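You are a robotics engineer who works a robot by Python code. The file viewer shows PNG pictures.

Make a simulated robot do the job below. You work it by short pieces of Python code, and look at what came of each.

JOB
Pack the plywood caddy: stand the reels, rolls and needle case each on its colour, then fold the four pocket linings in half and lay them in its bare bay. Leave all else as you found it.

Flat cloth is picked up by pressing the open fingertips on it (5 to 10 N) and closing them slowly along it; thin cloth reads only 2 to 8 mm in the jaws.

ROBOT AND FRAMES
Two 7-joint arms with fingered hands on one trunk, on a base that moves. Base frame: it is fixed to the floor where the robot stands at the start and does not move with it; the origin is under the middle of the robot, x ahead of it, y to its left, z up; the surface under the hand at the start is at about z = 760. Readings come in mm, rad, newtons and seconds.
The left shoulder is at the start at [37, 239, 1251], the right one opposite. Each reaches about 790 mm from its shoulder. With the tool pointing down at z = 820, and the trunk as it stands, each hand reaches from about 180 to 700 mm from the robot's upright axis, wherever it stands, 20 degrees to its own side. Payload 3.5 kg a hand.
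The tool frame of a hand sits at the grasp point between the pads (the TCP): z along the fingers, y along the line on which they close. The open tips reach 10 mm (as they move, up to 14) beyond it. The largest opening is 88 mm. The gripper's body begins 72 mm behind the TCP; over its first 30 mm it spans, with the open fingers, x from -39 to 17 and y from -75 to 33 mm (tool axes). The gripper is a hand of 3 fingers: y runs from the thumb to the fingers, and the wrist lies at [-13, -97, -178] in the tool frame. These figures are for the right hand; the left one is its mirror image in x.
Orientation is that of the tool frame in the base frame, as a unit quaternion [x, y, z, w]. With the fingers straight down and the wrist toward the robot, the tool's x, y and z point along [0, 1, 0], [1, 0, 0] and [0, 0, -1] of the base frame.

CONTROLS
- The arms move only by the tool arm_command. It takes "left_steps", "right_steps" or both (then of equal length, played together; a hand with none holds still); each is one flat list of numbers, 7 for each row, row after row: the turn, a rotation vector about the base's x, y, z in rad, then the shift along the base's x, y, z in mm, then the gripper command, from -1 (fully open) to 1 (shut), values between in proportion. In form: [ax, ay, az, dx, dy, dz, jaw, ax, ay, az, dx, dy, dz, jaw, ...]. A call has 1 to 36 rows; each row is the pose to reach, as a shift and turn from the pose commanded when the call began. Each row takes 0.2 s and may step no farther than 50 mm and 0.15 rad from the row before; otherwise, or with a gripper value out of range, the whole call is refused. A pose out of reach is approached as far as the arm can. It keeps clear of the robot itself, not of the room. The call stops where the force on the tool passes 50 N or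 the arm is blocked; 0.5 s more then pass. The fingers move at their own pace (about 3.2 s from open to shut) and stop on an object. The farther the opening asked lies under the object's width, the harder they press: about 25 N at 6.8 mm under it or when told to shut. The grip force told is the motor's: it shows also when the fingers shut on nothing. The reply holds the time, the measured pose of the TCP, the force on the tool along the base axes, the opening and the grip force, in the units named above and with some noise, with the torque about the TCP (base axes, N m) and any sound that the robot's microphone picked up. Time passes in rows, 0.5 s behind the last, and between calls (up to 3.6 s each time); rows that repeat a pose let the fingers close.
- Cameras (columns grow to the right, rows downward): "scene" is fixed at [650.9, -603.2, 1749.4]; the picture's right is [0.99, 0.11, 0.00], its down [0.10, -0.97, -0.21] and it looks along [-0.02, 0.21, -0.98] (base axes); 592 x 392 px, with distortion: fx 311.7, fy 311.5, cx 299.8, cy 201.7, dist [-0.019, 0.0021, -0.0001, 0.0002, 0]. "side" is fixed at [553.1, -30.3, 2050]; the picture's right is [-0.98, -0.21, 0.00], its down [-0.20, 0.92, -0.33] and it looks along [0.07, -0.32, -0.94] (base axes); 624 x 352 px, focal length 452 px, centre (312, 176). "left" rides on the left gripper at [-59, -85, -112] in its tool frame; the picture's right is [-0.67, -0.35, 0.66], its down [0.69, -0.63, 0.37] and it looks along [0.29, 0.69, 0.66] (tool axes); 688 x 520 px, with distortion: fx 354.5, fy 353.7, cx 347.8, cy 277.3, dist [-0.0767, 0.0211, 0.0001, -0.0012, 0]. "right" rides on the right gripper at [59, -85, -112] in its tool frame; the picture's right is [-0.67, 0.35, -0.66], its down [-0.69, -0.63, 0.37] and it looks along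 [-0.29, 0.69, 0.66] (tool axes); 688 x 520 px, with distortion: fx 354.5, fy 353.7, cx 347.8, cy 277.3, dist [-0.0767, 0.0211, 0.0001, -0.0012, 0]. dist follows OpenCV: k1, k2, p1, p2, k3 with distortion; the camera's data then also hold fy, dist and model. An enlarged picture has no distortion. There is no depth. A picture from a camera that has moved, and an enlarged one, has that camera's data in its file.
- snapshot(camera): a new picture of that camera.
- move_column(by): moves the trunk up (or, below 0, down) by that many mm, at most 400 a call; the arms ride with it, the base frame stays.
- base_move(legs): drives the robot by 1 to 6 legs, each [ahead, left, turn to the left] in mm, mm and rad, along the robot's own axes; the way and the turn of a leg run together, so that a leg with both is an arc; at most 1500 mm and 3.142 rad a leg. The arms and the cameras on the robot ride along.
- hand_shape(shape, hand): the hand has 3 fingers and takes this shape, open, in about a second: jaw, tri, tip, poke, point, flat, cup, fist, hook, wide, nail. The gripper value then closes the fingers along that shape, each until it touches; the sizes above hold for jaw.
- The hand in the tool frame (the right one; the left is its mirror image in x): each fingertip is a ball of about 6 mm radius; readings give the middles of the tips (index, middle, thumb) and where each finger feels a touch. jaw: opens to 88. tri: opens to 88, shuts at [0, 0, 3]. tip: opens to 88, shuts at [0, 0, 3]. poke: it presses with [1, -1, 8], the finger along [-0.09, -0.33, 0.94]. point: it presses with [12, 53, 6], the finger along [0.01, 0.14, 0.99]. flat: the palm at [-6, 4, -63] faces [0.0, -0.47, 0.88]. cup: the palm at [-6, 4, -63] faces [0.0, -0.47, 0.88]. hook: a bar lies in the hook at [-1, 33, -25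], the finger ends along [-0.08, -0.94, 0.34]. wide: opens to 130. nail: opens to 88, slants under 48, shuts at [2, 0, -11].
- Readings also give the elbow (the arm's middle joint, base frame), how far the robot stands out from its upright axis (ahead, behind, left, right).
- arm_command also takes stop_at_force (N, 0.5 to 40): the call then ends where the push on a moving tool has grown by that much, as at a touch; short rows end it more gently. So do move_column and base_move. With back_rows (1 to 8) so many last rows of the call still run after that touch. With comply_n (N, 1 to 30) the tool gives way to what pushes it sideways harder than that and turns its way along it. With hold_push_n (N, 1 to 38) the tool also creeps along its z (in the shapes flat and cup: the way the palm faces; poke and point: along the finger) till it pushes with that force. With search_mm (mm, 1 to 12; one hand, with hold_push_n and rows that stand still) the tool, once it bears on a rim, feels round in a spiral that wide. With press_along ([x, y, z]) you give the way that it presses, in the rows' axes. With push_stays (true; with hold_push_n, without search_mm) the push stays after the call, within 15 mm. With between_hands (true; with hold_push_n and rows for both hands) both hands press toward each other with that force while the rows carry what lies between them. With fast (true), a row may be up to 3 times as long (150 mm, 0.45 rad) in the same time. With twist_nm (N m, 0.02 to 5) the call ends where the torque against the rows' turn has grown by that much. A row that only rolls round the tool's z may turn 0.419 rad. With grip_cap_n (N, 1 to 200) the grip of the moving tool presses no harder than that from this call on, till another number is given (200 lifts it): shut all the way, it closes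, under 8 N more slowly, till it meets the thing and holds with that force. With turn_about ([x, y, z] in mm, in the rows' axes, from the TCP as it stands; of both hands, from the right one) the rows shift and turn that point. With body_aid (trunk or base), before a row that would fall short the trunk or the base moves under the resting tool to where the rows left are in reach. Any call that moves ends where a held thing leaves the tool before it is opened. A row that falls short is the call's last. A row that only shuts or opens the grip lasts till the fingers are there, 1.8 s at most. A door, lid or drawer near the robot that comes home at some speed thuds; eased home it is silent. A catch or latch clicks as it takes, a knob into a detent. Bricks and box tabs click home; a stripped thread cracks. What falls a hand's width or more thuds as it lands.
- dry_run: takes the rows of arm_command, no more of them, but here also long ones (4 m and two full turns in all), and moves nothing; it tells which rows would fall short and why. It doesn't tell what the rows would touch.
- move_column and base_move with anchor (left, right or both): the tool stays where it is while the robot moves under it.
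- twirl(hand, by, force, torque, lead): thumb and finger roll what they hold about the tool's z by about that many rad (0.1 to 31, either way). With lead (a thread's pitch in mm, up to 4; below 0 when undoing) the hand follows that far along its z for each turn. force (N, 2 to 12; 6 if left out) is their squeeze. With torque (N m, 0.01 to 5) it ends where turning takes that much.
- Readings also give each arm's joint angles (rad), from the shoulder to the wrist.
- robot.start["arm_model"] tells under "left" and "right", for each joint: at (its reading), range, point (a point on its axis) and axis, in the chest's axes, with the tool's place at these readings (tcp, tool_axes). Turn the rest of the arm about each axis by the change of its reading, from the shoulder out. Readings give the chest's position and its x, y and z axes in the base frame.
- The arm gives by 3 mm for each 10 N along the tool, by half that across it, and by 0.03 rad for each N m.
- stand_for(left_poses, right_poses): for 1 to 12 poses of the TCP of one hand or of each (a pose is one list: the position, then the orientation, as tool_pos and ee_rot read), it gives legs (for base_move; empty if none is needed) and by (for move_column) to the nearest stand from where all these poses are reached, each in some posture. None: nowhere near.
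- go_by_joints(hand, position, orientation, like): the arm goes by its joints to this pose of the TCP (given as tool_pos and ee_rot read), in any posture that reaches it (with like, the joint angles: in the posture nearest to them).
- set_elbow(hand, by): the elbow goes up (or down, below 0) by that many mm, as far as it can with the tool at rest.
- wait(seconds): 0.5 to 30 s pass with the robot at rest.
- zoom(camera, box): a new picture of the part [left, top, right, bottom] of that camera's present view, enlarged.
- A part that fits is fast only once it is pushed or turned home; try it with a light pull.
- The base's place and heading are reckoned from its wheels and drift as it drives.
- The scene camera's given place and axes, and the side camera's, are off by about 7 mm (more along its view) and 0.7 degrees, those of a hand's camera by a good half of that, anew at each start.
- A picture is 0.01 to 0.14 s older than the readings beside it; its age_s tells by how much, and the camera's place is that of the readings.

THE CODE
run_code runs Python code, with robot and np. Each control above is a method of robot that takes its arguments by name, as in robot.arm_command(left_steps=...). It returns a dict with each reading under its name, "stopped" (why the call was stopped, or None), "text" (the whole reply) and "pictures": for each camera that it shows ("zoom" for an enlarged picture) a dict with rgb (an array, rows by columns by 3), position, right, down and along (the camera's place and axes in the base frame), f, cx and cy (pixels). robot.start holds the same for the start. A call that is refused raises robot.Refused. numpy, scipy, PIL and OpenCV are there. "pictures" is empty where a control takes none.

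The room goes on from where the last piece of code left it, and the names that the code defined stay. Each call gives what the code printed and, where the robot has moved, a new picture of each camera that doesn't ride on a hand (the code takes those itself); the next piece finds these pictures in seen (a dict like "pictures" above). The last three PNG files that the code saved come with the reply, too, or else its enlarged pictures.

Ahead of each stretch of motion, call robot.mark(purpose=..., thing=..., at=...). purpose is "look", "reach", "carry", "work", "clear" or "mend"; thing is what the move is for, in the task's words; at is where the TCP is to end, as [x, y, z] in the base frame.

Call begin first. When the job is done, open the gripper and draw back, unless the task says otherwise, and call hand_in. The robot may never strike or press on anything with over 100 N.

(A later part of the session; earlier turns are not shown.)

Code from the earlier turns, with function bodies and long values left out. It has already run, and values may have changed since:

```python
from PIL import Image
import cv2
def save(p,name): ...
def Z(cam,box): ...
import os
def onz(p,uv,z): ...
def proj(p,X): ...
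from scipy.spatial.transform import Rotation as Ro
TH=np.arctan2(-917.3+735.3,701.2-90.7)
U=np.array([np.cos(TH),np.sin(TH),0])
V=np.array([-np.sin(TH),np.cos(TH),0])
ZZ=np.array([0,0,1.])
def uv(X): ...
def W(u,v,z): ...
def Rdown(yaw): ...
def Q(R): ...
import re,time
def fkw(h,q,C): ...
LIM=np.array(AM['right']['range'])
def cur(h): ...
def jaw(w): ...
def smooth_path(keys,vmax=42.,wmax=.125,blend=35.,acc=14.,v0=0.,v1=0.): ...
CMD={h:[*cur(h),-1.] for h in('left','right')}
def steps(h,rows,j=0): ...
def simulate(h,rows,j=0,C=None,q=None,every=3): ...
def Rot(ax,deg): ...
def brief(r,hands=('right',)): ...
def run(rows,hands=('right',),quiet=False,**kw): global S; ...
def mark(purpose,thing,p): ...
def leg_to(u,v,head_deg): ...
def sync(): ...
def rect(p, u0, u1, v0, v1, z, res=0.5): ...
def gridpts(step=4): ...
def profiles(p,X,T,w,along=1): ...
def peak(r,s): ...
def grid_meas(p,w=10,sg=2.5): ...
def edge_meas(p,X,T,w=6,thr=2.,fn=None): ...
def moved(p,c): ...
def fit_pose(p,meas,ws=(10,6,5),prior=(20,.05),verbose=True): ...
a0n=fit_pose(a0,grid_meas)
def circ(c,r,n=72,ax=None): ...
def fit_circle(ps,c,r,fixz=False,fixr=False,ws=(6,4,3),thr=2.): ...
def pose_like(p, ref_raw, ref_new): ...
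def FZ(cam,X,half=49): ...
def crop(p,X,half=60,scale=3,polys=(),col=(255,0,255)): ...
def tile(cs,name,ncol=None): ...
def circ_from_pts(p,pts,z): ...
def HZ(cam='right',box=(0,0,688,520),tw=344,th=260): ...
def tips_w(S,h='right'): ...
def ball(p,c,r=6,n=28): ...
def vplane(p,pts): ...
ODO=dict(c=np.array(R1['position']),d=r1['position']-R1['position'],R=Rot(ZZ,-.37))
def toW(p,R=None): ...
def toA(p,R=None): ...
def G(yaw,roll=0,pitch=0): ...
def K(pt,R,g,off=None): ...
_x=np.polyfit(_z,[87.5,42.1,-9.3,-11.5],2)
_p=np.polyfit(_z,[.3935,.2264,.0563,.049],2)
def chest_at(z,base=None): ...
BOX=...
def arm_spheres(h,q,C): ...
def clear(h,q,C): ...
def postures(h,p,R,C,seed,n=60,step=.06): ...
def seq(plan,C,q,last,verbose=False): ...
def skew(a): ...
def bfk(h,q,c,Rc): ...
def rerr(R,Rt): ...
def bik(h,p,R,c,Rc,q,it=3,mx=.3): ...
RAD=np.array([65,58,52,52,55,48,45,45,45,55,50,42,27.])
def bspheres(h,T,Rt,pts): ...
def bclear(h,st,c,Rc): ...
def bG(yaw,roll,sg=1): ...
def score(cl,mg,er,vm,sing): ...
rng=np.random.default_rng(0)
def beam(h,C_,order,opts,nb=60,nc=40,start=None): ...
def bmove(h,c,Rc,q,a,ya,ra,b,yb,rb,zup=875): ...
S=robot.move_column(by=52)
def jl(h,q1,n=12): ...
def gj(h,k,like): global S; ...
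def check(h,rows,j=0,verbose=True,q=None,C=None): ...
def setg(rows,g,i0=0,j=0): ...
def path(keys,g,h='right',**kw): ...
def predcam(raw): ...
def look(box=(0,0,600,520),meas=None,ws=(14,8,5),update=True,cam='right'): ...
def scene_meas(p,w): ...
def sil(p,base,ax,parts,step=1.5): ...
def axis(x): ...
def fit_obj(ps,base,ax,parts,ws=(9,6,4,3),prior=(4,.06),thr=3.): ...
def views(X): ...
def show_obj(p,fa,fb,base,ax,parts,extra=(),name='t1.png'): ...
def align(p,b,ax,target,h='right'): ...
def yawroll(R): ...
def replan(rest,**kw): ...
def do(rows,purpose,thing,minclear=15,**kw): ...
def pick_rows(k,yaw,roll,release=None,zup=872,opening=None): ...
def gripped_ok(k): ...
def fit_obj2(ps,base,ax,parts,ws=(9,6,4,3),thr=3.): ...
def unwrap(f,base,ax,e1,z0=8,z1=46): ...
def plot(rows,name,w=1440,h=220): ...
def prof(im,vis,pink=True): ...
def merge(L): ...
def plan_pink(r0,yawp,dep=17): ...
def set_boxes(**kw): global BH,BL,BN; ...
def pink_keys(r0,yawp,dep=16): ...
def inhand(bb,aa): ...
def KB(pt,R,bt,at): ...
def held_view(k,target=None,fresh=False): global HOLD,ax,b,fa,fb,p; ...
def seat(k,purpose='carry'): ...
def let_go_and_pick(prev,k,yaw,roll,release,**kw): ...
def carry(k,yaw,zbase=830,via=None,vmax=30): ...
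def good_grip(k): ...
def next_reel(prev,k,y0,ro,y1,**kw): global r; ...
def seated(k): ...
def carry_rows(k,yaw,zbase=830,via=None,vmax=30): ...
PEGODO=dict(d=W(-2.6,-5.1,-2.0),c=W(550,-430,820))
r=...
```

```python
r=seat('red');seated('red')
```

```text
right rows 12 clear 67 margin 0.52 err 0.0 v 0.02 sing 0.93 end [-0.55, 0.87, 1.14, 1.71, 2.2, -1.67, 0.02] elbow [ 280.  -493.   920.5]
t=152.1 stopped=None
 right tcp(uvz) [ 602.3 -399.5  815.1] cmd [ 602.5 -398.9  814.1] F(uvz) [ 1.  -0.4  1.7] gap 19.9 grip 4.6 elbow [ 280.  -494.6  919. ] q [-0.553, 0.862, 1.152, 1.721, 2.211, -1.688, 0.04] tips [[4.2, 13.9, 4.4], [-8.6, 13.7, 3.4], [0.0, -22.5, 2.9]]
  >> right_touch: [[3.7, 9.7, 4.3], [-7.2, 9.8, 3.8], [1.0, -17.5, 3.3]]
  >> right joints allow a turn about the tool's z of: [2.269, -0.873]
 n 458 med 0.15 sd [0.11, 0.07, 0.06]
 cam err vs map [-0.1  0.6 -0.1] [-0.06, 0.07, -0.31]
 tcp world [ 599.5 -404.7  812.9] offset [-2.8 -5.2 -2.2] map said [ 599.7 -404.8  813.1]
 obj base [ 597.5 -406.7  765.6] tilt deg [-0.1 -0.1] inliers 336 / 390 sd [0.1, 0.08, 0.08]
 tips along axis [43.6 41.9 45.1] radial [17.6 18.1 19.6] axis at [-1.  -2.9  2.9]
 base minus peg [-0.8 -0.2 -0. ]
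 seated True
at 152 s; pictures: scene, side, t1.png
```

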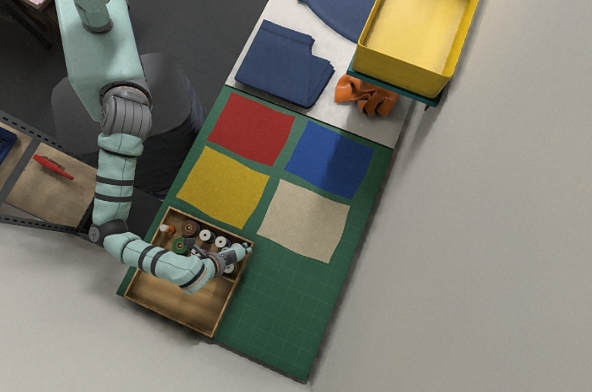

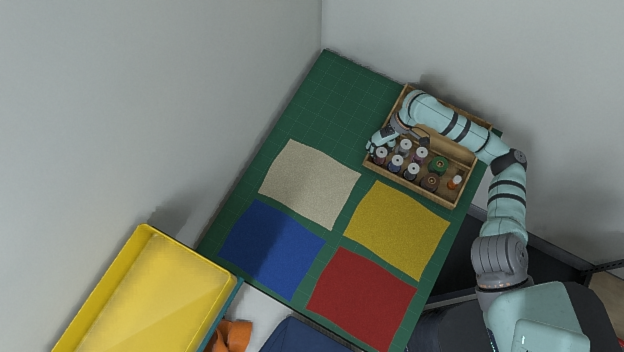

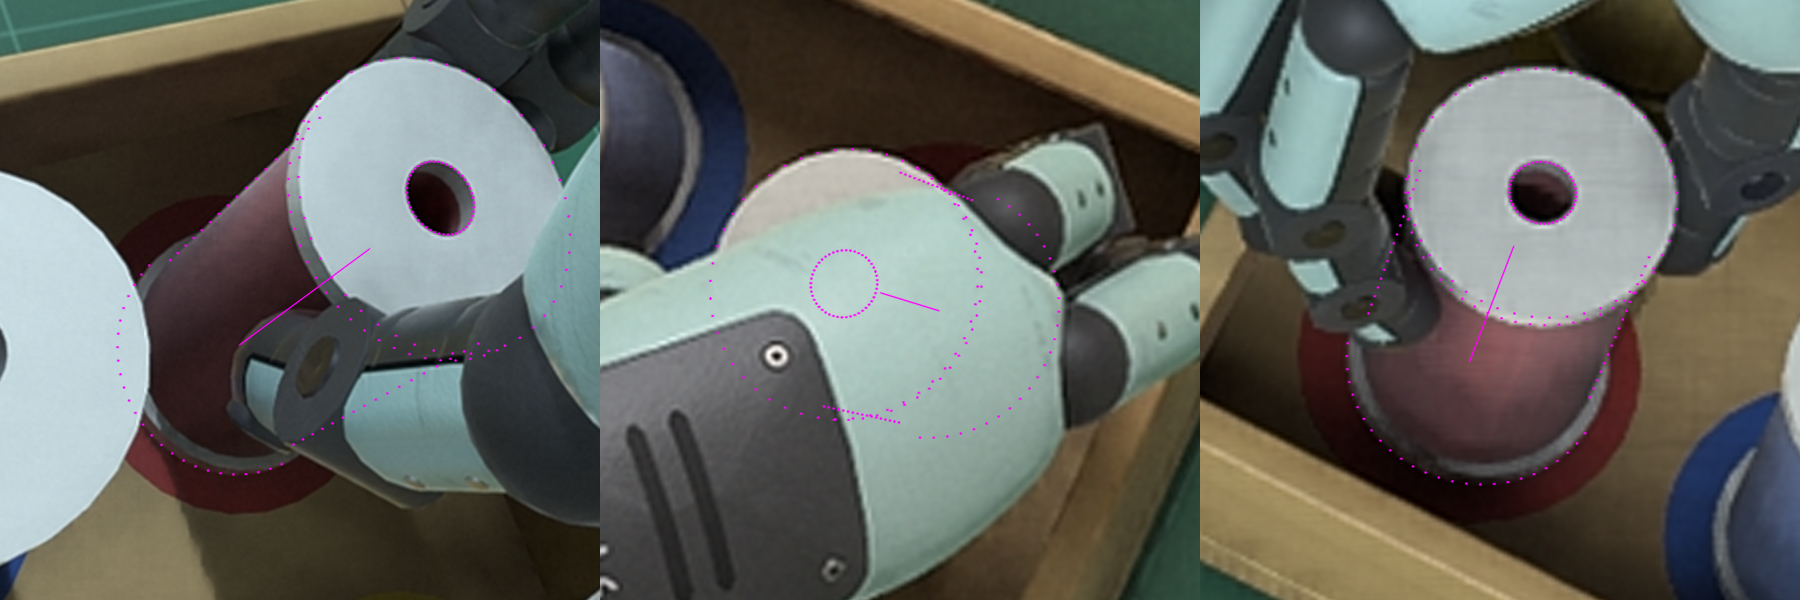

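```python
for k in('pegs','pink','white_r','yel'): BOX.pop(k,None)
set_boxes(reels=([476,-482,757],[616,-388,824]),rolls=([405,-490,757],[456,-380,804]),shelf=([714,103,1040],[950,1200,1300]))
CL={'yellow':[(339.5,-132.5),(327.1,-330.8),(574.6,-345.8),(586.6,-147.6)],'red':[(334.6,86.3),(333,-112.4),(580,-115.5),(581.6,83.3)],
    'blue':[(627.4,89.3),(618.7,-109.1),(865.8,-120.2),(874,77.6)],'beige':[(621.4,-141.5),(623.3,-339.8),(870.7,-338.4),(869.1,-139.6)]}
def cloth_frame(k):
    c=np.array(CL[k]);d=(c[2]+c[3]-c[0]-c[1]);return c.mean(0),np.degrees(np.arctan2(d[1],d[0]))
def bchest(u0,v0,psi,z):
    h=TH+np.radians(psi);Rz=Ro.from_rotvec(np.outer(h,ZZ)).as_matrix();z=np.broadcast_to(z,h.shape)
    c=np.outer(u0,U)+np.outer(v0,V)+Rz[:,:,0]*np.polyval(_x,z)[:,None]+np.outer(z,ZZ)
    return c,Rz@Ro.from_rotvec(np.outer(np.polyval(_p,z),[0,1,0])).as_matrix()
def bpair(cu,cv,z,ang,half,rollL,rollR,pitL,pitR):
    n=max(np.size(a) for a in(cu,cv,z,ang,half,rollL,rollR,pitL,pitR));f=lambda a:np.broadcast_to(np.array(a,float),(n,))
    cu,cv,z,ang,half,rollL,rollR,pitL,pitR=map(f,(cu,cv,z,ang,half,rollL,rollR,pitL,pitR))
    Rz=Ro.from_rotvec(np.outer(TH+np.radians(ang),ZZ)).as_matrix();c=np.outer(cu,U)+np.outer(cv,V)+np.outer(z,ZZ);out={}
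    for h,sg,ro,pi in(('left',1,rollL,pitL),('right',-1,rollR,pitR)):
        # roll: hand leans toward the robot; pitch: hand leans toward the left (+v)
        R=Rz@Ro.from_rotvec(np.outer(-np.radians(pi),[1,0,0])).as_matrix()@Ro.from_rotvec(np.outer(-np.radians(ro),[0,1,0])).as_matrix()@Rdown(-sg*np.pi/2)
        out[h]=(c+sg*half[:,None]*Rz[:,:,0],R)
    return out
def bself(stL,stR):
    A_=bspheres('left',*stL);B_=bspheres('right',*stR)
    ex=lambda st,sg:np.stack([st[0]+st[1]@np.array(o) for o in([0,0,-15],[-5*sg,-10,-65])],1)
    A_=np.concatenate([A_,ex(stL,-1)],1);B_=np.concatenate([B_,ex(stR,1)],1);rr_=np.r_[RAD,30,42]
    return (np.linalg.norm(A_[:,:,None]-B_[:,None],axis=3)-rr_[None,:,None]-rr_[None,None,:]).min((1,2))
def bmetrics(q,e,st,c,Rc):
    cl=np.minimum(*[bclear(h,st[h],c,Rc) for h in q]);sf=bself(st['left'],st['right'])
    mg=np.minimum(*[np.minimum(np.minimum(q[h]-LIM[:,0],LIM[:,1]-q[h]).min(1),q[h][:,3]-.3) for h in q])
    return cl,sf,mg,np.maximum(e['left'],e['right']),np.minimum(*[np.abs(q[h][:,1]-1.87) for h in q])
def bsc(cl,sf,mg,er,sing): return np.minimum.reduce([cl/35,sf/30,mg/.2,(3-er)/1.5,sing/.35,np.full(len(cl),1.5)])
def bsolve(pr,c,Rc,q,it=4):
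    e={};st={};q=dict(q)
    for h in pr: q[h],e[h],st[h]=bik(h,pr[h][0],pr[h][1],c,Rc,q[h],it=it)
    return q,e,st
def seeds(n): return {'left':np.array([.8,.8,0,1.2,.5,-1.4,1.])+rng.normal(0,.35,(n,7))*[1,.6,1,1,1,1,1],'right':np.array([.8,.8,0,1.2,.8,-1.4,0.])+rng.normal(0,.35,(n,7))*[1,.6,1,1,1,1,1]}
def report(s,cols,m,q,st,top=5):
    for i in np.argsort(-s)[:top]:
        print('%.2f'%s[i],{k:int(round(v[i])) for k,v in cols.items()},'cl %.0f self %.0f mg %.2f er %.1f sg %.2f'%tuple(a[i] for a in m))
        print('      L',np.round(q['left'][i],2).tolist(),uv(st['left'][2][i,3]),'R',np.round(q['right'][i],2).tolist(),uv(st['right'][2][i,3]))
n=6000
print('PLACE')
u0=rng.uniform(-40,20,n);v0=rng.uniform(-330,-130,n);psi=rng.uniform(-70,-25,n);cz=rng.uniform(950,1120,n);c,Rc=bchest(u0,v0,psi,cz)
q,e,st=bsolve(bpair(487,-640,860,0,np.full(n,88.),0,0,15,42),c,Rc,seeds(n),25);m1=bmetrics(q,e,st,c,Rc)
for t in(.33,.66,1): q,e,st=bsolve(bpair(487,-640+78*t,860-78*t,0,np.full(n,88.),0,0,15-10*t,42-20*t),c,Rc,q)
m2=bmetrics(q,e,st,c,Rc);s=np.minimum(bsc(*m1),bsc(*m2))
m=[np.minimum(a,b_) if i!=3 else np.maximum(a,b_) for i,(a,b_) in enumerate(zip(m1,m2))]
report(s+.02*m[2],dict(u=u0,v=v0,psi=psi,z=cz),m,q,st,8)
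for k in('beige','yellow'):
    print('PICK',k);(cu,cv),an=cloth_frame(k);far=cu>600
    u0=rng.uniform(20 if far else -80,42 if far else 20,n);v0=cv+(rng.uniform(-60,200,n) if far else rng.uniform(0,350,n));psi=rng.uniform(-40,-5,n) if far else rng.uniform(-60,-15,n);cz=rng.uniform(915,1030,n) if far else rng.uniform(950,1120,n)
    rl=rng.uniform(0,14,n)*far;rr_=rng.uniform(0,14,n)*far;c,Rc=bchest(u0,v0,psi,cz)
    q,e,st=bsolve(bpair(cu,cv,767,an,80 if far else 88,rl,rr_,0,0),c,Rc,seeds(n),25);m=bmetrics(q,e,st,c,Rc)
    report(bsc(*m)+.02*m[2],dict(u=u0,v=v0,psi=psi,z=cz,rl=rl,rr=rr_),m,q,st,6)
```

```text
PLACE
0.97 {'u': -5, 'v': -144, 'psi': -48, 'z': 1041} cl 34 self 63 mg 0.64 er 0.0 sg 1.34
      L [1.12, 0.53, -0.3, 1.21, 1.34, -1.42, 0.06] [ 478.4 -193.3  881.5] R [1.56, 0.25, -0.89, 0.94, 2.04, -2.05, -0.8] [ 125.2 -575.   963.3]
0.97 {'u': 10, 'v': -156, 'psi': -49, 'z': 1065} cl 34 self 63 mg 0.62 er 0.0 sg 0.94
      L [1.54, 0.93, -1.5, 1.28, 1.84, -0.58, 0.05] [ 545.4 -181.3 1043.7] R [1.49, 0.22, -0.92, 0.95, 1.99, -1.99, -0.84] [ 124.5 -577.8  976.2]
0.97 {'u': -25, 'v': -152, 'psi': -46, 'z': 1022} cl 34 self 63 mg 0.59 er 0.0 sg 1.14
      L [1.3, 0.73, -0.67, 1.19, 1.59, -1.2, 0.07] [ 499.5 -178.6  916.3] R [1.59, 0.25, -0.82, 0.95, 2.05, -2.13, -0.71] [ 126.7 -584.2  946.7]
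0.97 {'u': 10, 'v': -131, 'psi': -50, 'z': 1052} cl 34 self 63 mg 0.59 er 0.0 sg 1.17
      L [1.17, 0.7, -0.62, 1.22, 1.46, -1.17, 0.13] [ 517.4 -172.6  923.6] R [1.62, 0.28, -1.1, 0.89, 2.14, -1.89, -0.94] [ 125.1 -567.   993.6]
0.97 {'u': -33, 'v': -145, 'psi': -48, 'z': 994} cl 34 self 63 mg 0.57 er 0.0 sg 0.95
      L [1.45, 0.92, -0.88, 1.27, 1.73, -1.1, 0.12] [ 520.1 -171.3  931.4] R [1.8, 0.31, -1.07, 0.92, 2.25, -1.99, -0.77] [ 125.1 -592.3  964. ]
0.97 {'u': -17, 'v': -171, 'psi': -46, 'z': 1053} cl 34 self 63 mg 0.57 er 0.0 sg 1.32
      L [1.1, 0.55, -0.34, 1.19, 1.39, -1.37, -0.01] [ 467.2 -195.2  894.5] R [1.47, 0.17, -0.76, 0.93, 1.91, -2.11, -0.75] [ 125.8 -579.   955.1]
0.97 {'u': 19, 'v': -150, 'psi': -50, 'z': 1051} cl 34 self 63 mg 0.56 er 0.0 sg 1.10
      L [1.12, 0.77, -0.65, 1.36, 1.46, -1.16, 0.21] [ 535.8 -168.7  922.3] R [1.45, 0.19, -0.77, 1.02, 1.95, -2.17, -0.73] [ 126.9 -572.4  946.8]
0.97 {'u': -27, 'v': -137, 'psi': -46, 'z': 1005} cl 34 self 63 mg 0.56 er 0.0 sg 1.15
      L [1.38, 0.72, -0.67, 1.16, 1.6, -1.24, 0.09] [ 500.4 -179.5  908.2] R [1.66, 0.33, -0.89, 0.98, 2.14, -2.11, -0.7] [ 126.7 -587.4  946.2]
PICK beige
1.35 {'u': 39, 'v': -156, 'psi': -23, 'z': 975, 'rl': 8, 'rr': 7} cl 50 self 72 mg 0.27 er 0.0 sg 1.15
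      L [1.55, 0.72, -0.54, 0.73, 1.88, -1.54, -0.62] [560.6  -9.2 911.2] R [1.85, 0.08, -0.89, 0.57, 2.13, -1.55, -0.8] [ 386.7 -428.8  936.9]
1.28 {'u': 36, 'v': -234, 'psi': -18, 'z': 1009, 'rl': 12, 'rr': 11} cl 45 self 70 mg 0.26 er 0.0 sg 1.24
      L [1.43, 0.63, -0.32, 0.64, 1.71, -1.55, -0.84] [527.9 -54.5 925.3] R [1.72, -0.02, -0.8, 0.56, 1.87, -1.38, -0.84] [ 382.7 -457.   947.6]
1.23 {'u': 40, 'v': -76, 'psi': -24, 'z': 965, 'rl': 11, 'rr': 6} cl 50 self 67 mg 0.24 er 0.0 sg 1.36
      L [1.59, 0.51, -0.19, 0.68, 1.46, -1.59, -0.57] [558.4  -1.8 891. ] R [1.75, -0.16, 0.41, 0.62, 1.17, -2.17, -0.76] [ 377.7 -328.2  894.4]
1.21 {'u': 39, 'v': -221, 'psi': -23, 'z': 992, 'rl': 8, 'rr': 14} cl 42 self 77 mg 0.25 er 0.0 sg 1.20
      L [1.35, 0.67, -0.07, 0.81, 1.65, -1.78, -0.63] [544.9 -54.8 888.8] R [1.74, -0.14, -0.53, 0.55, 1.63, -1.48, -0.84] [ 370.3 -442.9  928. ]
1.19 {'u': 20, 'v': -245, 'psi': -15, 'z': 962, 'rl': 14, 'rr': 9} cl 42 self 65 mg 0.39 er 0.0 sg 1.28
      L [1.56, 0.59, -0.17, 0.69, 1.61, -1.7, -0.76] [524.5 -64.1 887.7] R [1.84, 0.12, -0.87, 0.72, 1.97, -1.45, -0.63] [ 406.1 -485.3  917. ]
1.19 {'u': 31, 'v': -98, 'psi': -26, 'z': 965, 'rl': 13, 'rr': 11} cl 42 self 68 mg 0.25 er 0.0 sg 1.22
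      L [1.52, 0.65, -0.34, 0.81, 1.62, -1.54, -0.55] [559.5   7.5 884.7] R [1.76, -0.15, 0.17, 0.58, 1.26, -1.94, -0.86] [ 362.1 -354.2  898.7]
PICK yellow
1.52 {'u': -28, 'v': -4, 'psi': -27, 'z': 1083, 'rl': 0, 'rr': 0} cl 76 self 91 mg 0.87 er 0.0 sg 1.34
      L [1.2, 0.53, -0.83, 1.17, 1.66, -1.21, -0.18] [435.4 108.8 949.3] R [0.99, 0.52, -0.74, 1.59, 1.98, -1.73, -0.48] [ 113.3 -440.   902.4]
1.52 {'u': -72, 'v': -96, 'psi': -21, 'z': 1059, 'rl': 0, 'rr': 0} cl 75 self 91 mg 0.86 er 0.0 sg 1.15
      L [1.38, 0.72, -1.09, 1.19, 2.0, -1.11, -0.39] [407.3  90.5 977.9] R [1.12, 0.48, -0.81, 1.63, 1.89, -1.61, -0.29] [ 151.  -502.1  891.5]
1.52 {'u': -29, 'v': -61, 'psi': -26, 'z': 1081, 'rl': 0, 'rr': 0} cl 76 self 91 mg 0.85 er 0.0 sg 1.22
      L [1.11, 0.65, -0.79, 1.35, 1.69, -1.25, -0.17] [433.3 107.7 940.3] R [1.0, 0.46, -0.78, 1.66, 1.88, -1.68, -0.36] [ 133.7 -476.9  892.3]
1.52 {'u': -4, 'v': -27, 'psi': -35, 'z': 1108, 'rl': 0, 'rr': 0} cl 60 self 91 mg 0.85 er 0.0 sg 1.22
      L [0.86, 0.65, -0.58, 1.46, 1.51, -1.31, -0.08] [447.8 113.9 925.1] R [1.16, 0.45, -1.09, 1.47, 2.01, -1.43, -0.65] [ 119.7 -460.5  961.4]
1.52 {'u': -35, 'v': 33, 'psi': -31, 'z': 1078, 'rl': 0, 'rr': 0} cl 63 self 91 mg 0.82 er 0.0 sg 1.41
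      L [1.15, 0.46, -0.61, 1.12, 1.54, -1.34, -0.16] [425.6 103.  927. ] R [1.04, 0.43, -0.66, 1.44, 2.03, -1.88, -0.55] [  99.4 -394.2  898.1]
1.52 {'u': -6, 'v': 35, 'psi': -28, 'z': 1067, 'rl': 0, 'rr': 0} cl 61 self 91 mg 0.81 er 0.0 sg 1.37
      L [1.22, 0.44, -0.75, 1.2, 1.55, -1.29, -0.06] [453.6 116.4 925.5] R [0.88, 0.5, -0.49, 1.69, 2.05, -2.04, -0.36] [ 110.2 -398.3  858.3]
at 152 s; pictures: none, as the robot has not moved
```

```python
HS=('left','right')
def base_now(): 
    x,y,h=S['robot x, y, heading'];a=uv([x,y,0]);return np.array([a[0],a[1],np.degrees(h-TH)])
def C_of(base,z):
    c,Rc=bchest(np.array([base[0]]),np.array([base[1]]),np.array([base[2]]),z);return c[0],Rc[0]
def pair(cu,cv,z,ang=0,half=88,rl=0,rr=0,pl=0,pr=0,g=1.):
    o=bpair(cu,cv,z,ang,half,rl,rr,pl,pr);return [(o[h][0][0],o[h][1][0],g) for h in HS]
def sim2(rows,C_,q,label='',verbose=True):
    q={h:np.array(q[h])[None] for h in HS};worst=None;vm=0
    for i,row in enumerate(rows):
        c,Rc=C_[i] if isinstance(C_,list) else C_
        q2,e,st=bsolve({h:(row[j][0],row[j][1][None]) for j,h in enumerate(HS)},c,Rc,q,5);vm=max(vm,*[np.abs(q2[h]-q[h]).max() for h in HS]);q=q2
        m=[a[0] for a in bmetrics(q,e,st,c,Rc)];worst=m if worst is None else [max(a,b_) if k==3 else min(a,b_) for k,(a,b_) in enumerate(zip(worst,m))]
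    if verbose: print('%-8s n%2d cl %.0f self %.0f mg %.2f er %.1f sg %.2f'%(label,len(rows),*worst),'v %.2f'%vm,'L',np.round(q['left'][0],2).tolist(),uv(st['left'][2][0,3]).round(),'R',np.round(q['right'][0],2).tolist(),uv(st['right'][2][0,3]).round())
    return {h:q[h][0] for h in HS},worst+[vm]
def arc(b0,b1,n=14):
    th=np.radians(b1[2]-b0[2]);d=np.array(b1[:2])-b0[:2];out=[]
    for t in np.linspace(0,1,n+1)[1:]:
        if abs(th)<1e-3: xy=b0[:2]+d*t
        else:
            Vm=lambda a:np.array([[np.sin(a),-(1-np.cos(a))],[1-np.cos(a),np.sin(a)]])
            xy=b0[:2]+Vm(th*t)@np.linalg.solve(Vm(th),d)
        out.append(np.r_[xy,b0[2]+np.degrees(th)*t])
    return out
def ride(key,b0,b1):
    Rz=Rot(ZZ,b1[2]-b0[2]);return (W(b1[0],b1[1],0)+Rz@(key[0]-W(b0[0],b0[1],0)),Rz@key[1],key[2])
def sim_base(keys,b0,b1,z,q,anchor=(),label='base',verbose=True):
    bs=arc(np.array(b0,float),np.array(b1,float));rows=[[keys[j] if h in anchor else ride(keys[j],b0,b_) for j,h in enumerate(HS)] for b_ in bs]
    q,w=sim2(rows,[C_of(b_,z) for b_ in bs],q,label,verbose)
    if verbose: print('         max u of base centre %.0f'%max(b_[0] for b_ in bs),'hands',uv(rows[-1][0][0]).round(),uv(rows[-1][1][0]).round())
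    return rows[-1],q,w
def qnow(): return {h:np.array(S[h+'_joint angles']) for h in HS}
CMD['left']=[*cur('left'),-1.]
B0_=base_now();print(B0_);cz=1032.
kL,kR=tuple(CMD['left']),tuple(CMD['right'])
BY=np.array([-25,-35,-30.]);BP=np.array([0,-145,-48.])
(cu,cv),an=cloth_frame('yellow')
for hover,yaw in((W(540,-330,880),60),(W(500,-340,880),70),(W(560,-260,870),60)):
    print(uv(hover),yaw)
    rows=smooth_path([[kL,kR],[kL,(kR[0]+ZZ*62,kR[1],0)],[kL,(hover,G(yaw),0)]]);q,w=sim2(rows,C_of(B0_,cz),qnow(),'up')
    keys,q,w=sim_base(rows[-1],B0_,BY,cz,q,anchor=('right',))
    rows=smooth_path([keys,pair(cu,cv,830,an),pair(cu,cv,768,an)]);q,w=sim2(rows,C_of(BY,cz),q,'to pick')
```

```text
[ 21.  -93.2  40.8]
[ 540. -330.  880.] 60
up       n 8 cl 72 self 350 mg 0.10 er 0.0 sg 0.29 v 0.11 L [0.03, 1.58, 0.63, 2.41, 1.36, -1.32, 1.37] [-236.  403. 1034.] R [-0.65, 0.82, 1.31, 2.14, 2.34, -1.77, -0.0] [ 255. -503.  938.]
base     n14 cl 66 self 288 mg 0.10 er 0.0 sg 0.26 v 0.46 L [0.03, 1.58, 0.63, 2.41, 1.36, -1.32, 1.37] [ 359.  371. 1034.] R [1.65, 0.42, -0.75, 0.93, 2.09, -1.68, -0.32] [ 224. -450.  994.]
         max u of base centre 16 hands [566.  11. 988.] [ 540. -330.  880.]
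to pick  n14 cl 75 self 126 mg 0.02 er 273.5 sg 0.06 v 0.39 L [-0.99, 2.55, 0.82, 1.52, -0.18, 0.35, 1.88] [ 450.  180. 1132.] R [1.22, 0.54, -0.85, 1.74, 2.03, -1.66, -0.3] [ 144. -489.  882.]
[ 500. -340.  880.] 70
up       n 9 cl 72 self 350 mg 0.10 er 0.0 sg 0.29 v 0.09 L [0.03, 1.58, 0.63, 2.41, 1.36, -1.32, 1.37] [-236.  403. 1034.] R [-0.71, 0.74, 1.36, 2.17, 2.52, -1.89, -0.14] [ 226. -503.  938.]
base     n14 cl 57 self 302 mg 0.10 er 0.0 sg 0.29 v 0.44 L [0.03, 1.58, 0.63, 2.41, 1.36, -1.32, 1.37] [ 359.  371. 1034.] R [1.59, 0.52, -0.76, 1.09, 2.24, -1.78, -0.36] [ 204. -477.  986.]
         max u of base centre 16 hands [566.  11. 988.] [ 500. -340.  880.]
to pick  n14 cl 76 self 139 mg 0.02 er 273.5 sg 0.06 v 0.39 L [-0.99, 2.55, 0.82, 1.52, -0.18, 0.35, 1.88] [ 450.  180. 1132.] R [1.22, 0.55, -0.86, 1.74, 2.03, -1.65, -0.3] [ 145. -491.  885.]
[ 560. -260.  870.] 60
up       n 8 cl 72 self 350 mg 0.10 er 0.0 sg 0.29 v 0.14 L [0.03, 1.58, 0.63, 2.41, 1.36, -1.32, 1.37] [-236.  403. 1034.] R [-0.56, 0.95, 1.15, 2.23, 2.16, -1.63, 0.16] [ 301. -497.  938.]
base     n14 cl 86 self 221 mg 0.10 er 0.0 sg 0.28 v 0.46 L [0.03, 1.58, 0.63, 2.41, 1.36, -1.32, 1.37] [ 359.  371. 1034.] R [1.69, 0.26, -0.76, 0.85, 1.98, -1.6, -0.29] [ 246. -404.  993.]
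         max u of base centre 16 hands [566.  11. 988.] [ 560. -260.  870.]
to pick  n14 cl 74 self 97 mg 0.02 er 273.5 sg 0.06 v 0.39 L [-0.99, 2.55, 0.82, 1.52, -0.18, 0.35, 1.88] [ 450.  180. 1132.] R [1.21, 0.53, -0.83, 1.73, 2.03, -1.68, -0.29] [ 144. -487.  879.]
at 152 s; pictures: none, as the robot has not moved
```

```python
def cycle(k,Bk,cz,q,keys,half,rl=0,rr=0,BP=BP,verbose=True,lift_to=None):
    (cu,cv),an=cloth_frame(k);Ck=C_of(Bk,cz);Cp=C_of(BP,cz);W_=[]
    rows=smooth_path([keys,pair(cu,cv,815,an,half,rl,rr),pair(cu,cv,768,an,half,rl,rr)]);q,w=sim2(rows,Ck,q,'to pick',verbose);W_.append(w)
    du,dv,da=lift_to or (0,0,0)
    rows=smooth_path([rows[-1],pair(cu+du*.3,cv+dv*.4,830,an,half,rl,rr,0,8),pair(cu+du,cv+dv,925,an+da,half,rl*.5,rr*.5,5,25)]);q,w=sim2(rows,Ck,q,'lift',verbose);W_.append(w)
    keys,q,w=sim_base(rows[-1],Bk,BP,cz,q,verbose=verbose);W_.append(w)
    rows=smooth_path([keys,pair(487,-590,922,0,half,0,0,12,38),pair(487,-640,855,0,half,0,0,15,42),pair(487,-612,808,0,half,0,0,10,34),pair(487,-562,782,0,half,0,0,5,22)]);q,w=sim2(rows,Cp,q,'lay',verbose);W_.append(w)
    rows=smooth_path([rows[-1],pair(487,-552,860,0,half,0,0,5,22),pair(450,-500,885,-10,half,0,0,3,15)]);q,w=sim2(rows,Cp,q,'retreat',verbose);W_.append(w)
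    return rows[-1],q,W_
rows=smooth_path([[kL,kR],[kL,(kR[0]+ZZ*58,kR[1],0)],[kL,(W(555,-265,855),G(62),0)]]);q,w=sim2(rows,C_of(B0_,cz),qnow(),'up')
keys,q,w=sim_base(rows[-1],B0_,BY,cz,q,anchor=('right',))
kl=pair(cu+60,cv+40,880,an)[0];ps=postures('left',kl[0],kl[1],C_of(BY,cz),[1.2,0.55,-0.8,1.2,1.66,-1.25,-0.18])
ql=min(ps,key=lambda q:abs(fkw('left',q,C_of(BY,cz))[2][3][2]-960)+1e3*(uv(fkw('left',q,C_of(BY,cz))[2][3])[1]<50));q['left']=ql;keys=[kl,keys[1]];print(np.round(ql,2).tolist())
STAND={'yellow':BY,'red':np.array([-25,190,-30.]),'beige':np.array([38,-160,-23.]),'blue':np.array([38,65,-23.])}
z_=1032.
for i,k in enumerate(['yellow','red','beige','blue']):
    print('---',k);far=k in('beige','blue')
    if i:
        keys,q,w=sim_base(keys,BP,STAND[k],z_,q,label='back')
        if k=='beige':
            z2=975.;rows=[[(kk[0]+ZZ*(z2-z_)*t*.85,kk[1],0) for kk in keys] for t in np.linspace(0,1,5)]
            q,w=sim2(rows,[C_of(STAND[k],z_+(z2-z_)*t) for t in np.linspace(0,1,5)],q,'column');keys=rows[-1];z_=z2
    keys,q,_=cycle(k,STAND[k],z_,q,keys,82 if far else 90,9*far,8*far,lift_to=((-110,-50,0) if far else (30,0,0)))
```

```text
up       n 8 cl 68 self 350 mg 0.10 er 0.0 sg 0.29 v 0.13 L [0.03, 1.58, 0.63, 2.41, 1.36, -1.32, 1.37] [-236.  403. 1034.] R [-0.54, 0.9, 1.12, 2.23, 2.16, -1.65, 0.1] [ 293. -495.  925.]
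base     n14 cl 76 self 229 mg 0.10 er 0.0 sg 0.29 v 0.35 L [0.03, 1.58, 0.63, 2.41, 1.36, -1.32, 1.37] [ 359.  371. 1034.] R [1.64, 0.26, -0.73, 0.86, 1.97, -1.62, -0.33] [ 243. -406.  980.]
         max u of base centre 16 hands [566.  11. 988.] [ 555. -265.  855.]
[1.3, 0.88, -0.54, 1.44, 1.98, -1.65, 0.06]
--- yellow
to pick  n 9 cl 23 self 18 mg 0.63 er 0.0 sg 0.99 v 0.18 L [1.12, 0.73, -0.62, 1.56, 1.67, -1.44, 0.07] [466. 115. 888.] R [1.18, 0.52, -0.8, 1.74, 2.02, -1.72, -0.27] [ 142. -484.  873.]
lift     n 7 cl 28 self 78 mg 0.48 er 0.0 sg 1.03 v 0.16 L [1.38, 0.84, -0.53, 1.49, 1.97, -1.62, 0.16] [495. 105. 970.] R [1.83, 0.5, -1.01, 1.59, 2.38, -2.04, 0.14] [ 225. -454. 1051.]
base     n14 cl 14 self 78 mg 0.48 er 0.0 sg 1.03 v 0.00 L [1.38, 0.84, -0.53, 1.49, 1.97, -1.62, 0.16] [ 538. -172.  970.] R [1.83, 0.5, -1.01, 1.59, 2.38, -2.04, 0.14] [ 108. -621. 1051.]
         max u of base centre -0 hands [ 508. -530.  925.] [ 340. -464.  925.]
lay      n11 cl 15 self 66 mg 0.47 er 0.0 sg 1.04 v 0.17 L [1.2, 0.7, -0.57, 1.26, 1.48, -1.25, 0.14] [ 514. -176.  905.] R [1.54, 0.28, -0.85, 1.04, 2.06, -2.11, -0.71] [ 124. -587.  949.]
retreat  n 7 cl 17 self 83 mg 0.51 er 0.0 sg 0.99 v 0.14 L [1.28, 0.88, -0.53, 1.54, 1.8, -1.54, 0.28] [ 541. -148.  951.] R [1.64, 0.43, -0.87, 1.44, 2.35, -2.08, -0.2] [ 106. -618.  991.]
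--- red
back     n14 cl 44 self 86 mg 0.51 er 0.0 sg 0.99 v 0.00 L [1.28, 0.88, -0.53, 1.54, 1.8, -1.54, 0.28] [490. 354. 951.] R [1.64, 0.43, -0.87, 1.44, 2.35, -2.08, -0.2] [ 222. -227.  991.]
         max u of base centre 4 hands [602.   4. 885.] [424. -21. 885.]
to pick  n 7 cl 22 self 86 mg 0.53 er 0.0 sg 0.99 v 0.14 L [1.1, 0.74, -0.61, 1.59, 1.63, -1.43, 0.13] [465. 345. 887.] R [1.16, 0.49, -0.75, 1.72, 2.06, -1.82, -0.29] [ 142. -252.  865.]
lift     n 7 cl 27 self 78 mg 0.47 er 0.0 sg 1.02 v 0.16 L [1.37, 0.85, -0.53, 1.53, 1.93, -1.61, 0.22] [495. 336. 968.] R [1.8, 0.49, -0.97, 1.58, 2.4, -2.1, 0.12] [ 225. -229. 1042.]
base     n14 cl 14 self 78 mg 0.47 er 0.0 sg 1.02 v 0.00 L [1.37, 0.85, -0.53, 1.53, 1.93, -1.61, 0.22] [ 540. -167.  968.] R [1.8, 0.49, -0.97, 1.58, 2.4, -2.1, 0.12] [ 108. -621. 1042.]
         max u of base centre 4 hands [ 509. -527.  925.] [ 339. -469.  925.]
lay      n11 cl 15 self 66 mg 0.46 er 0.0 sg 1.02 v 0.17 L [1.2, 0.7, -0.56, 1.26, 1.48, -1.26, 0.14] [ 513. -177.  903.] R [1.52, 0.26, -0.8, 1.03, 2.03, -2.16, -0.69] [ 125. -583.  943.]
retreat  n 7 cl 21 self 83 mg 0.52 er 0.0 sg 0.99 v 0.14 L [1.28, 0.88, -0.52, 1.54, 1.8, -1.55, 0.28] [ 540. -149.  949.] R [1.62, 0.41, -0.83, 1.44, 2.35, -2.14, -0.16] [ 108. -614.  984.]
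--- beige
back     n14 cl 23 self 86 mg 0.52 er 0.0 sg 0.99 v 0.00 L [1.28, 0.88, -0.52, 1.54, 1.8, -1.55, 0.28] [529.  65. 949.] R [1.62, 0.41, -0.83, 1.44, 2.35, -2.14, -0.16] [ 334. -540.  984.]
         max u of base centre 38 hands [ 683. -268.  885.] [ 509. -315.  885.]
column   n 5 cl 39 self 86 mg 0.48 er 0.0 sg 0.92 v 0.03 L [1.33, 0.95, -0.49, 1.66, 1.82, -1.59, 0.37] [549.  71. 891.] R [1.71, 0.46, -0.82, 1.55, 2.38, -2.14, -0.07] [ 355. -555.  926.]
to pick  n 8 cl 30 self 74 mg 0.31 er 0.0 sg 0.93 v 0.25 L [1.51, 0.71, -0.43, 0.77, 1.81, -1.58, -0.61] [560. -12. 902.] R [1.77, 0.0, -0.57, 0.61, 1.82, -1.67, -0.74] [ 380. -424.  916.]
lift     n 8 cl 28 self 64 mg 0.38 er 0.0 sg 1.01 v 0.19 L [1.6, 0.86, -0.46, 1.32, 2.05, -1.79, 0.07] [566.  16. 944.] R [2.0, 0.33, -0.83, 1.26, 2.38, -2.3, 0.19] [ 379. -495. 1005.]
base     n14 cl 43 self 64 mg 0.48 er 0.0 sg 1.01 v 0.00 L [1.6, 0.86, -0.46, 1.32, 2.05, -1.79, 0.07] [ 553. -208.  944.] R [2.0, 0.33, -0.83, 1.26, 2.38, -2.3, 0.19] [ 168. -592. 1005.]
         max u of base centre 35 hands [ 562. -550.  925.] [ 413. -481.  925.]
lay      n12 cl 22 self 55 mg 0.23 er 0.0 sg 1.01 v 0.15 L [1.31, 0.82, -0.54, 1.48, 1.55, -1.41, 0.36] [ 544. -179.  864.] R [1.62, 0.27, -0.64, 1.17, 2.2, -2.48, -0.37] [ 147. -598.  888.]
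retreat  n 7 cl 10 self 71 mg 0.35 er 0.0 sg 0.89 v 0.12 L [1.44, 0.98, -0.5, 1.67, 1.92, -1.67, 0.46] [ 565. -159.  920.] R [1.78, 0.41, -0.72, 1.46, 2.51, -2.33, 0.07] [ 137. -625.  945.]
--- blue
back     n14 cl 14 self 74 mg 0.36 er 0.0 sg 0.89 v 0.00 L [1.44, 0.98, -0.5, 1.67, 1.92, -1.67, 0.46] [556. 291. 920.] R [1.78, 0.41, -0.72, 1.46, 2.51, -2.33, 0.07] [ 365. -312.  945.]
         max u of base centre 38 hands [675. -45. 885.] [517. -88. 885.]
to pick  n 8 cl -19 self 73 mg 0.35 er 0.0 sg 0.90 v 0.26 L [1.54, 0.68, -0.42, 0.69, 1.82, -1.61, -0.68] [560. 201. 909.] R [1.72, -0.05, -0.39, 0.67, 1.63, -1.72, -0.66] [ 377. -191.  901.]
lift     n 8 cl -24 self 64 mg 0.37 er 0.0 sg 1.04 v 0.21 L [1.61, 0.83, -0.45, 1.27, 2.08, -1.82, 0.02] [567. 232. 944.] R [1.94, 0.25, -0.69, 1.25, 2.36, -2.47, 0.36] [ 383. -255.  984.]
base     n14 cl 11 self 64 mg 0.39 er 0.0 sg 1.04 v 0.00 L [1.61, 0.83, -0.45, 1.27, 2.08, -1.82, 0.02] [ 550. -217.  944.] R [1.94, 0.25, -0.69, 1.25, 2.36, -2.47, 0.36] [ 177. -581.  984.]
         max u of base centre 38 hands [ 560. -554.  925.] [ 415. -478.  925.]
lay      n12 cl 30 self 55 mg 0.02 er 1.3 sg 1.04 v 0.15 L [1.3, 0.81, -0.52, 1.48, 1.54, -1.42, 0.36] [ 543. -179.  861.] R [1.57, 0.17, -0.47, 1.16, 2.22, -2.74, -0.21] [ 154. -578.  868.]
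retreat  n 7 cl 22 self 71 mg 0.13 er 0.0 sg 0.90 v 0.12 L [1.43, 0.97, -0.49, 1.67, 1.92, -1.68, 0.47] [ 565. -161.  918.] R [1.73, 0.34, -0.61, 1.46, 2.54, -2.5, 0.19] [ 145. -613.  926.]
at 152 s; pictures: none, as the robot has not moved
```

```python
def cycle2(k,Bk,BP,cz,q,keys,half,lift,rl=0,rr=0,verbose=True,pre=815):
    (cu,cv),an=cloth_frame(k);Ck=C_of(Bk,cz);Cp=C_of(BP,cz);W_=[]
    rows=smooth_path([keys,pair(cu,cv,pre,an,half,rl,rr),pair(cu,cv,768,an,half,rl,rr)]);q,w=sim2(rows,Ck,q,'to pick',verbose);W_.append(w)
    du,dv,da,prc=lift
    rows=smooth_path([rows[-1],pair(cu+du*.2,cv+dv*.2,830,an,half,rl,rr,0,8),pair(cu+du,cv+dv,918,an+da,half,rl*.5,rr*.5,5,prc)]);q,w=sim2(rows,Ck,q,'lift',verbose);W_.append(w)
    keys,q,w=sim_base(rows[-1],Bk,BP,cz,q,verbose=verbose);W_.append(w)
    rows=smooth_path([keys,pair(487,-590,915,0,half,0,0,15,42),pair(487,-640,855,0,half,0,0,15,46),pair(487,-612,808,0,half,0,0,10,38),pair(487,-562,782,0,half,0,0,5,26)]);q,w=sim2(rows,Cp,q,'lay',verbose);W_.append(w)
    rows=smooth_path([rows[-1],pair(487,-552,850,0,half,0,0,5,28),pair(490,-530,875,0,half,0,0,5,32)]);q,w=sim2(rows,Cp,q,'retreat',verbose);W_.append(w)
    return rows[-1],q,np.array(W_)
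def tot(W_): return min(W_[:,0].min()/35,W_[:,1].min()/30,W_[:,2].min()/.25,(3-W_[:,3].max())/1.5,W_[:,4].min()/.35)
q0={'left':np.array([1.2,0.8,-0.75,1.5,1.8,-1.35,0.05]),'right':np.array([1.64,0.26,-0.73,0.86,1.97,-1.62,-0.33])}
best=[];t0=time.time()
(cu,cv),an=cloth_frame('yellow')
while time.time()-t0<45:
    if len(best)<25: x=np.array([-25,-35,-30,-5,-135,-49,1032,70,20,10,30])+rng.normal(0,1,11)*[20,30,5,12,15,3,0,25,25,8,6]
    else: x=sorted(best,key=lambda a:-a[0])[rng.integers(3)][1]+rng.normal(0,1,11)*[8,12,2,5,7,1.5,0,12,12,4,3]
    x[0]=min(x[0],15);x[3]=min(x[3],15)
    k0=[pair(cu+40,cv+20,860,an)[0],(W(555,-265,855)*0+pair(cu+20,cv,850,an)[1][0],G(80),0)]
    qq,_=sim2([k0]*4,C_of(x[:3],x[6]),q0,verbose=False)
    _,_,W_=cycle2('yellow',x[:3],x[3:6],x[6],qq,k0,90,x[7:11],verbose=False);best.append((tot(W_),x))
best.sort(key=lambda a:-a[0]);print(len(best))
for s,x in best[:4]: print(round(s,2),x.round())
x=best[0][1];qq,_=sim2([k0]*4,C_of(x[:3],x[6]),q0,verbose=False);_=cycle2('yellow',x[:3],x[3:6],x[6],qq,k0,90,x[7:11])
```

```text
209
1.03 [ -32.  -66.  -36.    1. -194.  -61. 1032.  103.   31.   21.   18.]
1.03 [ -13.  -39.  -37.   15. -184.  -62. 1032.  102.   61.   -0.   15.]
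1.03 [ -27.  -51.  -40.    9. -194.  -60. 1032.   87.   45.    9.   13.]
1.03 [ -21.  -59.  -39.   12. -191.  -60. 1032.   89.   65.   14.   13.]
to pick  n 6 cl 56 self 94 mg 0.71 er 0.0 sg 0.71 v 0.08 L [1.0, 1.05, -0.64, 1.73, 1.76, -1.26, 0.05] [481. 125. 921.] R [1.28, 0.31, -0.88, 1.59, 1.98, -1.71, -0.3] [ 138. -481.  877.]
lift     n 8 cl 61 self 84 mg 0.39 er 0.0 sg 0.54 v 0.21 L [1.13, 1.33, -0.5, 1.64, 1.96, -1.34, 0.25] [ 486.  168. 1007.] R [1.98, -0.01, -0.88, 0.7, 2.37, -2.2, -0.57] [ 233. -362. 1055.]
base     n14 cl 40 self 85 mg 0.39 er 0.0 sg 0.54 v 0.00 L [1.13, 1.33, -0.5, 1.64, 1.96, -1.34, 0.25] [ 569. -198. 1007.] R [1.98, -0.01, -0.88, 0.7, 2.37, -2.2, -0.57] [ 117. -573. 1055.]
         max u of base centre 1 hands [ 567. -582.  918.] [ 389. -558.  918.]
lay      n11 cl 36 self 61 mg 0.27 er 0.0 sg 0.51 v 0.12 L [0.82, 1.28, -0.51, 1.7, 1.61, -1.0, 0.26] [ 560. -164.  952.] R [1.77, -0.13, -0.99, 0.65, 1.99, -1.96, -0.89] [ 123. -553.  984.]
retreat  n 5 cl 46 self 66 mg 0.28 er 0.0 sg 0.37 v 0.09 L [0.84, 1.5, -0.41, 1.82, 1.85, -1.1, 0.31] [ 566. -133. 1015.] R [1.95, -0.11, -0.98, 0.8, 2.15, -2.14, -0.6] [ 130. -550. 1034.]
at 152 s; pictures: none, as the robot has not moved
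```

```python
Lp=robot.snapshot(camera='left')['pictures']['left'];lp=predcam(Lp)
pol=[np.array([W(297,v,757) for v in range(0,1500,50)]),np.array([W(u,600,757) for u in range(0,900,50)]),np.array([W(0,v,0) for v in range(300,1500,50)])]
im=Lp['rgb'].copy()
for pl in pol:
    pl=pl[(pl-lp['position'])@lp['along']>.55*np.linalg.norm(pl-lp['position'],axis=1)]
    for t in proj(lp,pl): cv2.circle(im,(int(t[0]),int(t[1])),2,(255,0,255),-1)
Image.fromarray(cv2.resize(im,None,fx=1.6,fy=1.6)).save('t1.png')
sa=Z('scene',[0,0,330,130]);save(sa,'t2.png')
print(uv(onz(pose_like(seen['scene'],None,a0n),[(10,20),(35,48),(55,10),(150,5),(265,0)],0)))
```

```text
[[-1629.3   358.7     0. ]
 [-1347.    238.8     0. ]
 [-1386.1   541.9     0. ]
 [ -804.2   820.1     0. ]
 [ -103.5  1152.6     0. ]]
at 152 s; pictures: t1.png, t2.png
```

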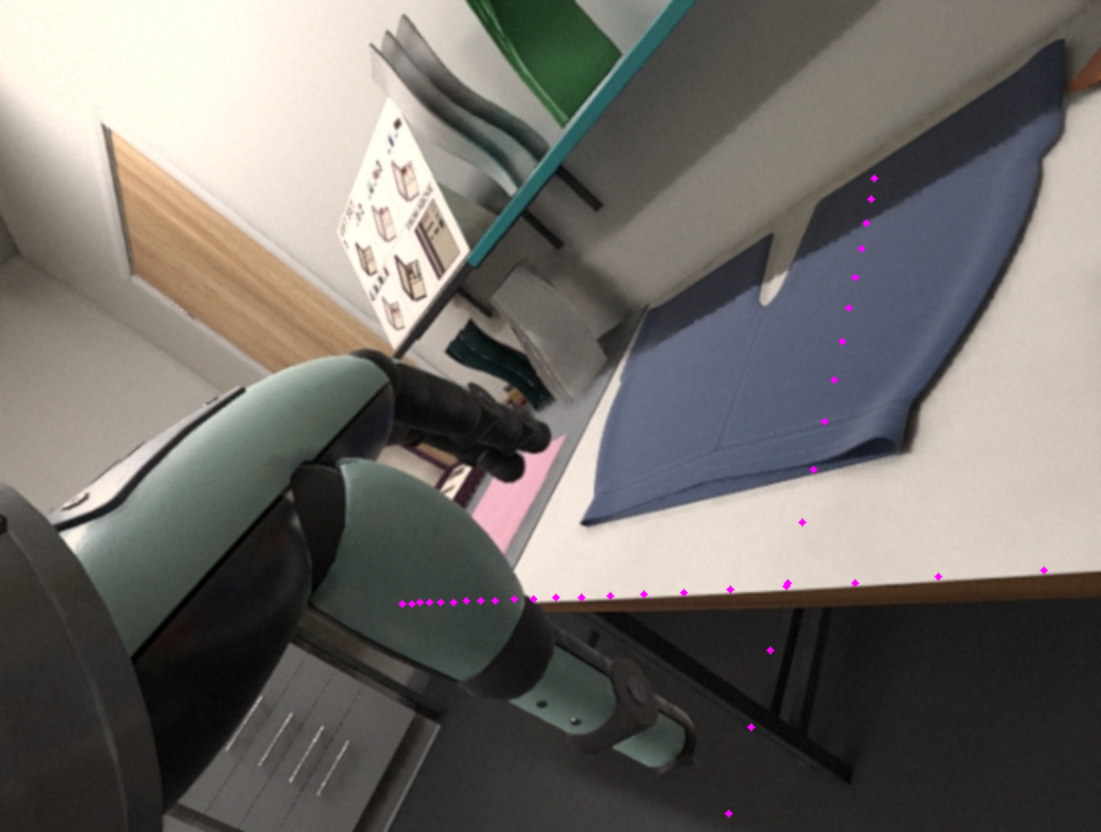

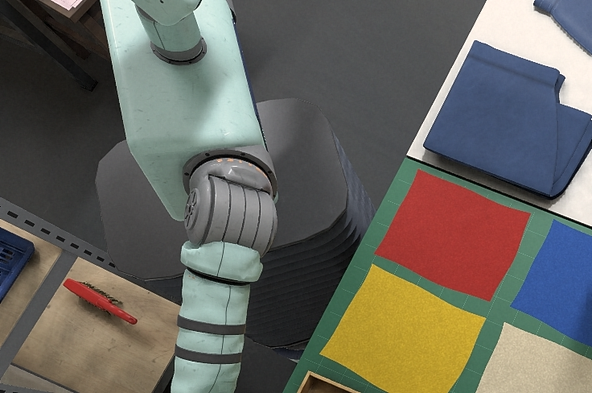

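```python
print(uv(onz(lp,np.array([(850,778),(620,620)])/1.6,15)))
zc=Z('left',[190,55,320,225]);Image.fromarray(zc['rgb']).rotate(-50,Image.BICUBIC,expand=True).save('t1.png')
```

```text
[[ 357.7  996.8   15. ]
 [ 665.9 1833.7   15. ]]
at 152 s; pictures: t1.png
```

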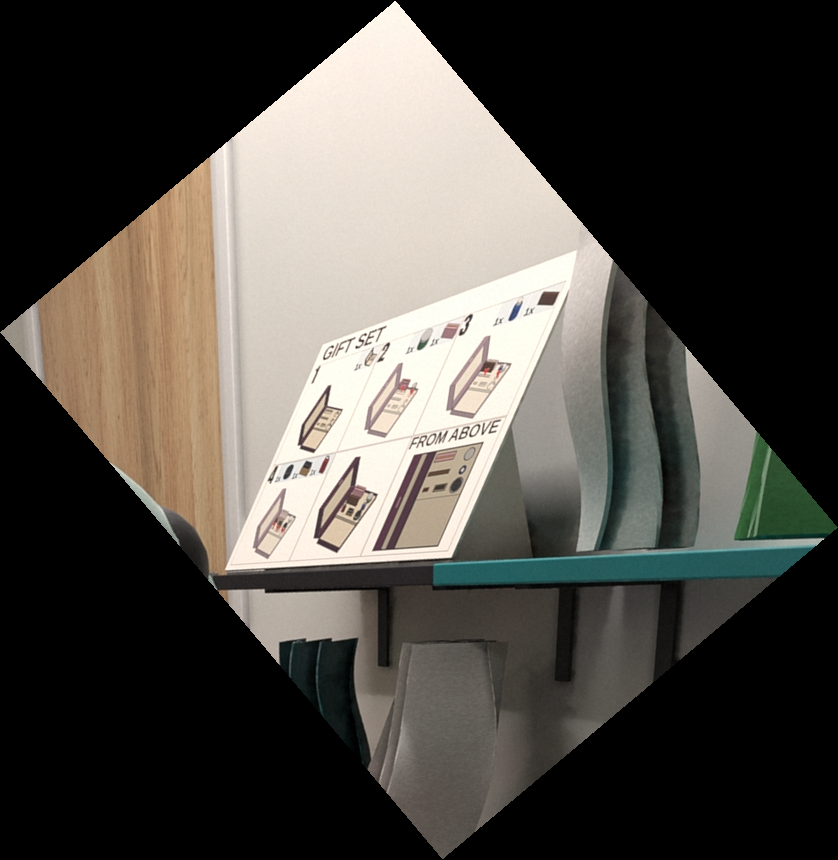

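```python
BY=np.array([-25,-55,-37.]);BP=np.array([5,-190,-59.]);cz=1032.
hov=(W(478,-295,858),G(68),jaw(45))
rows=smooth_path([[kL,kR],[kL,(kR[0]+ZZ*56,kR[1],0)],[kL,hov]],blend=30,vmax=36,acc=11);q,w=sim2(rows,C_of(B0_,cz),qnow(),'up')
keys,q,w=sim_base(rows[-1],B0_,BY,cz,q,anchor=('right',))
if w[0]>25 and w[3]<1 and w[2]>.09:
    rr_=setg([[row[1]] for row in rows],jaw(45))
    d=robot.dry_run(right_steps=steps('right',rr_));print(d['text'])
    if 'every row' in d['text']:
        mark('clear','red reel',hov[0]);run([[(kR[0],kR[1],jaw(45))]],quiet=True);print(S['right_finger_gap'],S.get('right_touch'))
        run(rr_,grip_cap_n=200)
        mark('reach','yellow pocket lining',hov[0])
        S=robot.base_move(legs=[leg_to(*BY)],anchor='right');sync();brief(S,HS);print(base_now(),S['chest position'])
```

```text
up       n 9 cl 71 self 350 mg 0.10 er 0.0 sg 0.29 v 0.14 L [0.03, 1.58, 0.63, 2.41, 1.36, -1.32, 1.37] [-236.  403. 1034.] R [-0.68, 0.67, 1.28, 2.37, 2.37, -1.78, -0.04] [ 213. -495.  919.]
base     n14 cl 51 self 183 mg 0.10 er 0.0 sg 0.29 v 0.38 L [0.03, 1.58, 0.63, 2.41, 1.36, -1.32, 1.37] [ 405.  301. 1034.] R [1.59, 0.29, -0.79, 1.14, 2.07, -1.69, -0.27] [ 186. -467.  966.]
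         max u of base centre 16 hands [567. -82. 988.] [ 478. -295.  858.]
every row is in reach
right fingertips at the last pose, as now bent (base frame): [[379.0, -405.0, 854.0], [390.0, -414.0, 854.0], [360.0, -437.0, 855.0]]
45.1 None
t=156.1 stopped=None
 right tcp(uvz) [ 477.7 -294.9  858.5] cmd [ 478. -295.  858.] F(uvz) [ 2.4 -0.3  0.7] gap 45.1 grip 0.0 elbow [ 212.2 -498.1  924. ] q [-0.696, 0.688, 1.283, 2.365, 2.375, -1.768, -0.047] tips [[4.5, 28.1, 3.7], [-9.4, 29.0, 2.4], [0.6, -28.7, 4.1]]
  >> right joints allow a turn about the tool's z of: [0.349, -1.047]
t=159.5 stopped=None
 left tcp(uvz) [350.3 390.3 987.9] cmd [350.3 390.3 987.9] F(uvz) [-0.5  1.3 -0.5] gap 87.5 grip 0.1 elbow [ -61.4  464.8 1037. ] q [0.035, 1.592, 0.634, 2.409, 1.365, -1.325, 1.374] tips [[-4.9, 49.4, 1.2], [9.0, 49.8, 2.7], [0.5, -50.2, 0.6]]
 right tcp(uvz) [ 478.7 -297.6  858. ] cmd [ 478.7 -297.6  858. ] F(uvz) [-1.3 -1.4  0.3] gap 45.1 grip 0.1 elbow [ 240.  -567.1  949. ] q [-0.197, 1.246, 0.705, 2.267, 2.175, -1.531, 0.066] tips [[4.5, 28.1, 3.7], [-9.4, 29.0, 2.4], [0.6, -28.7, 4.1]]
  >> cut short: leg 1
[  1.5 -91.1  19.9] [38.0, -81.2, 1031.5]
at 160 s; pictures: scene, side
```

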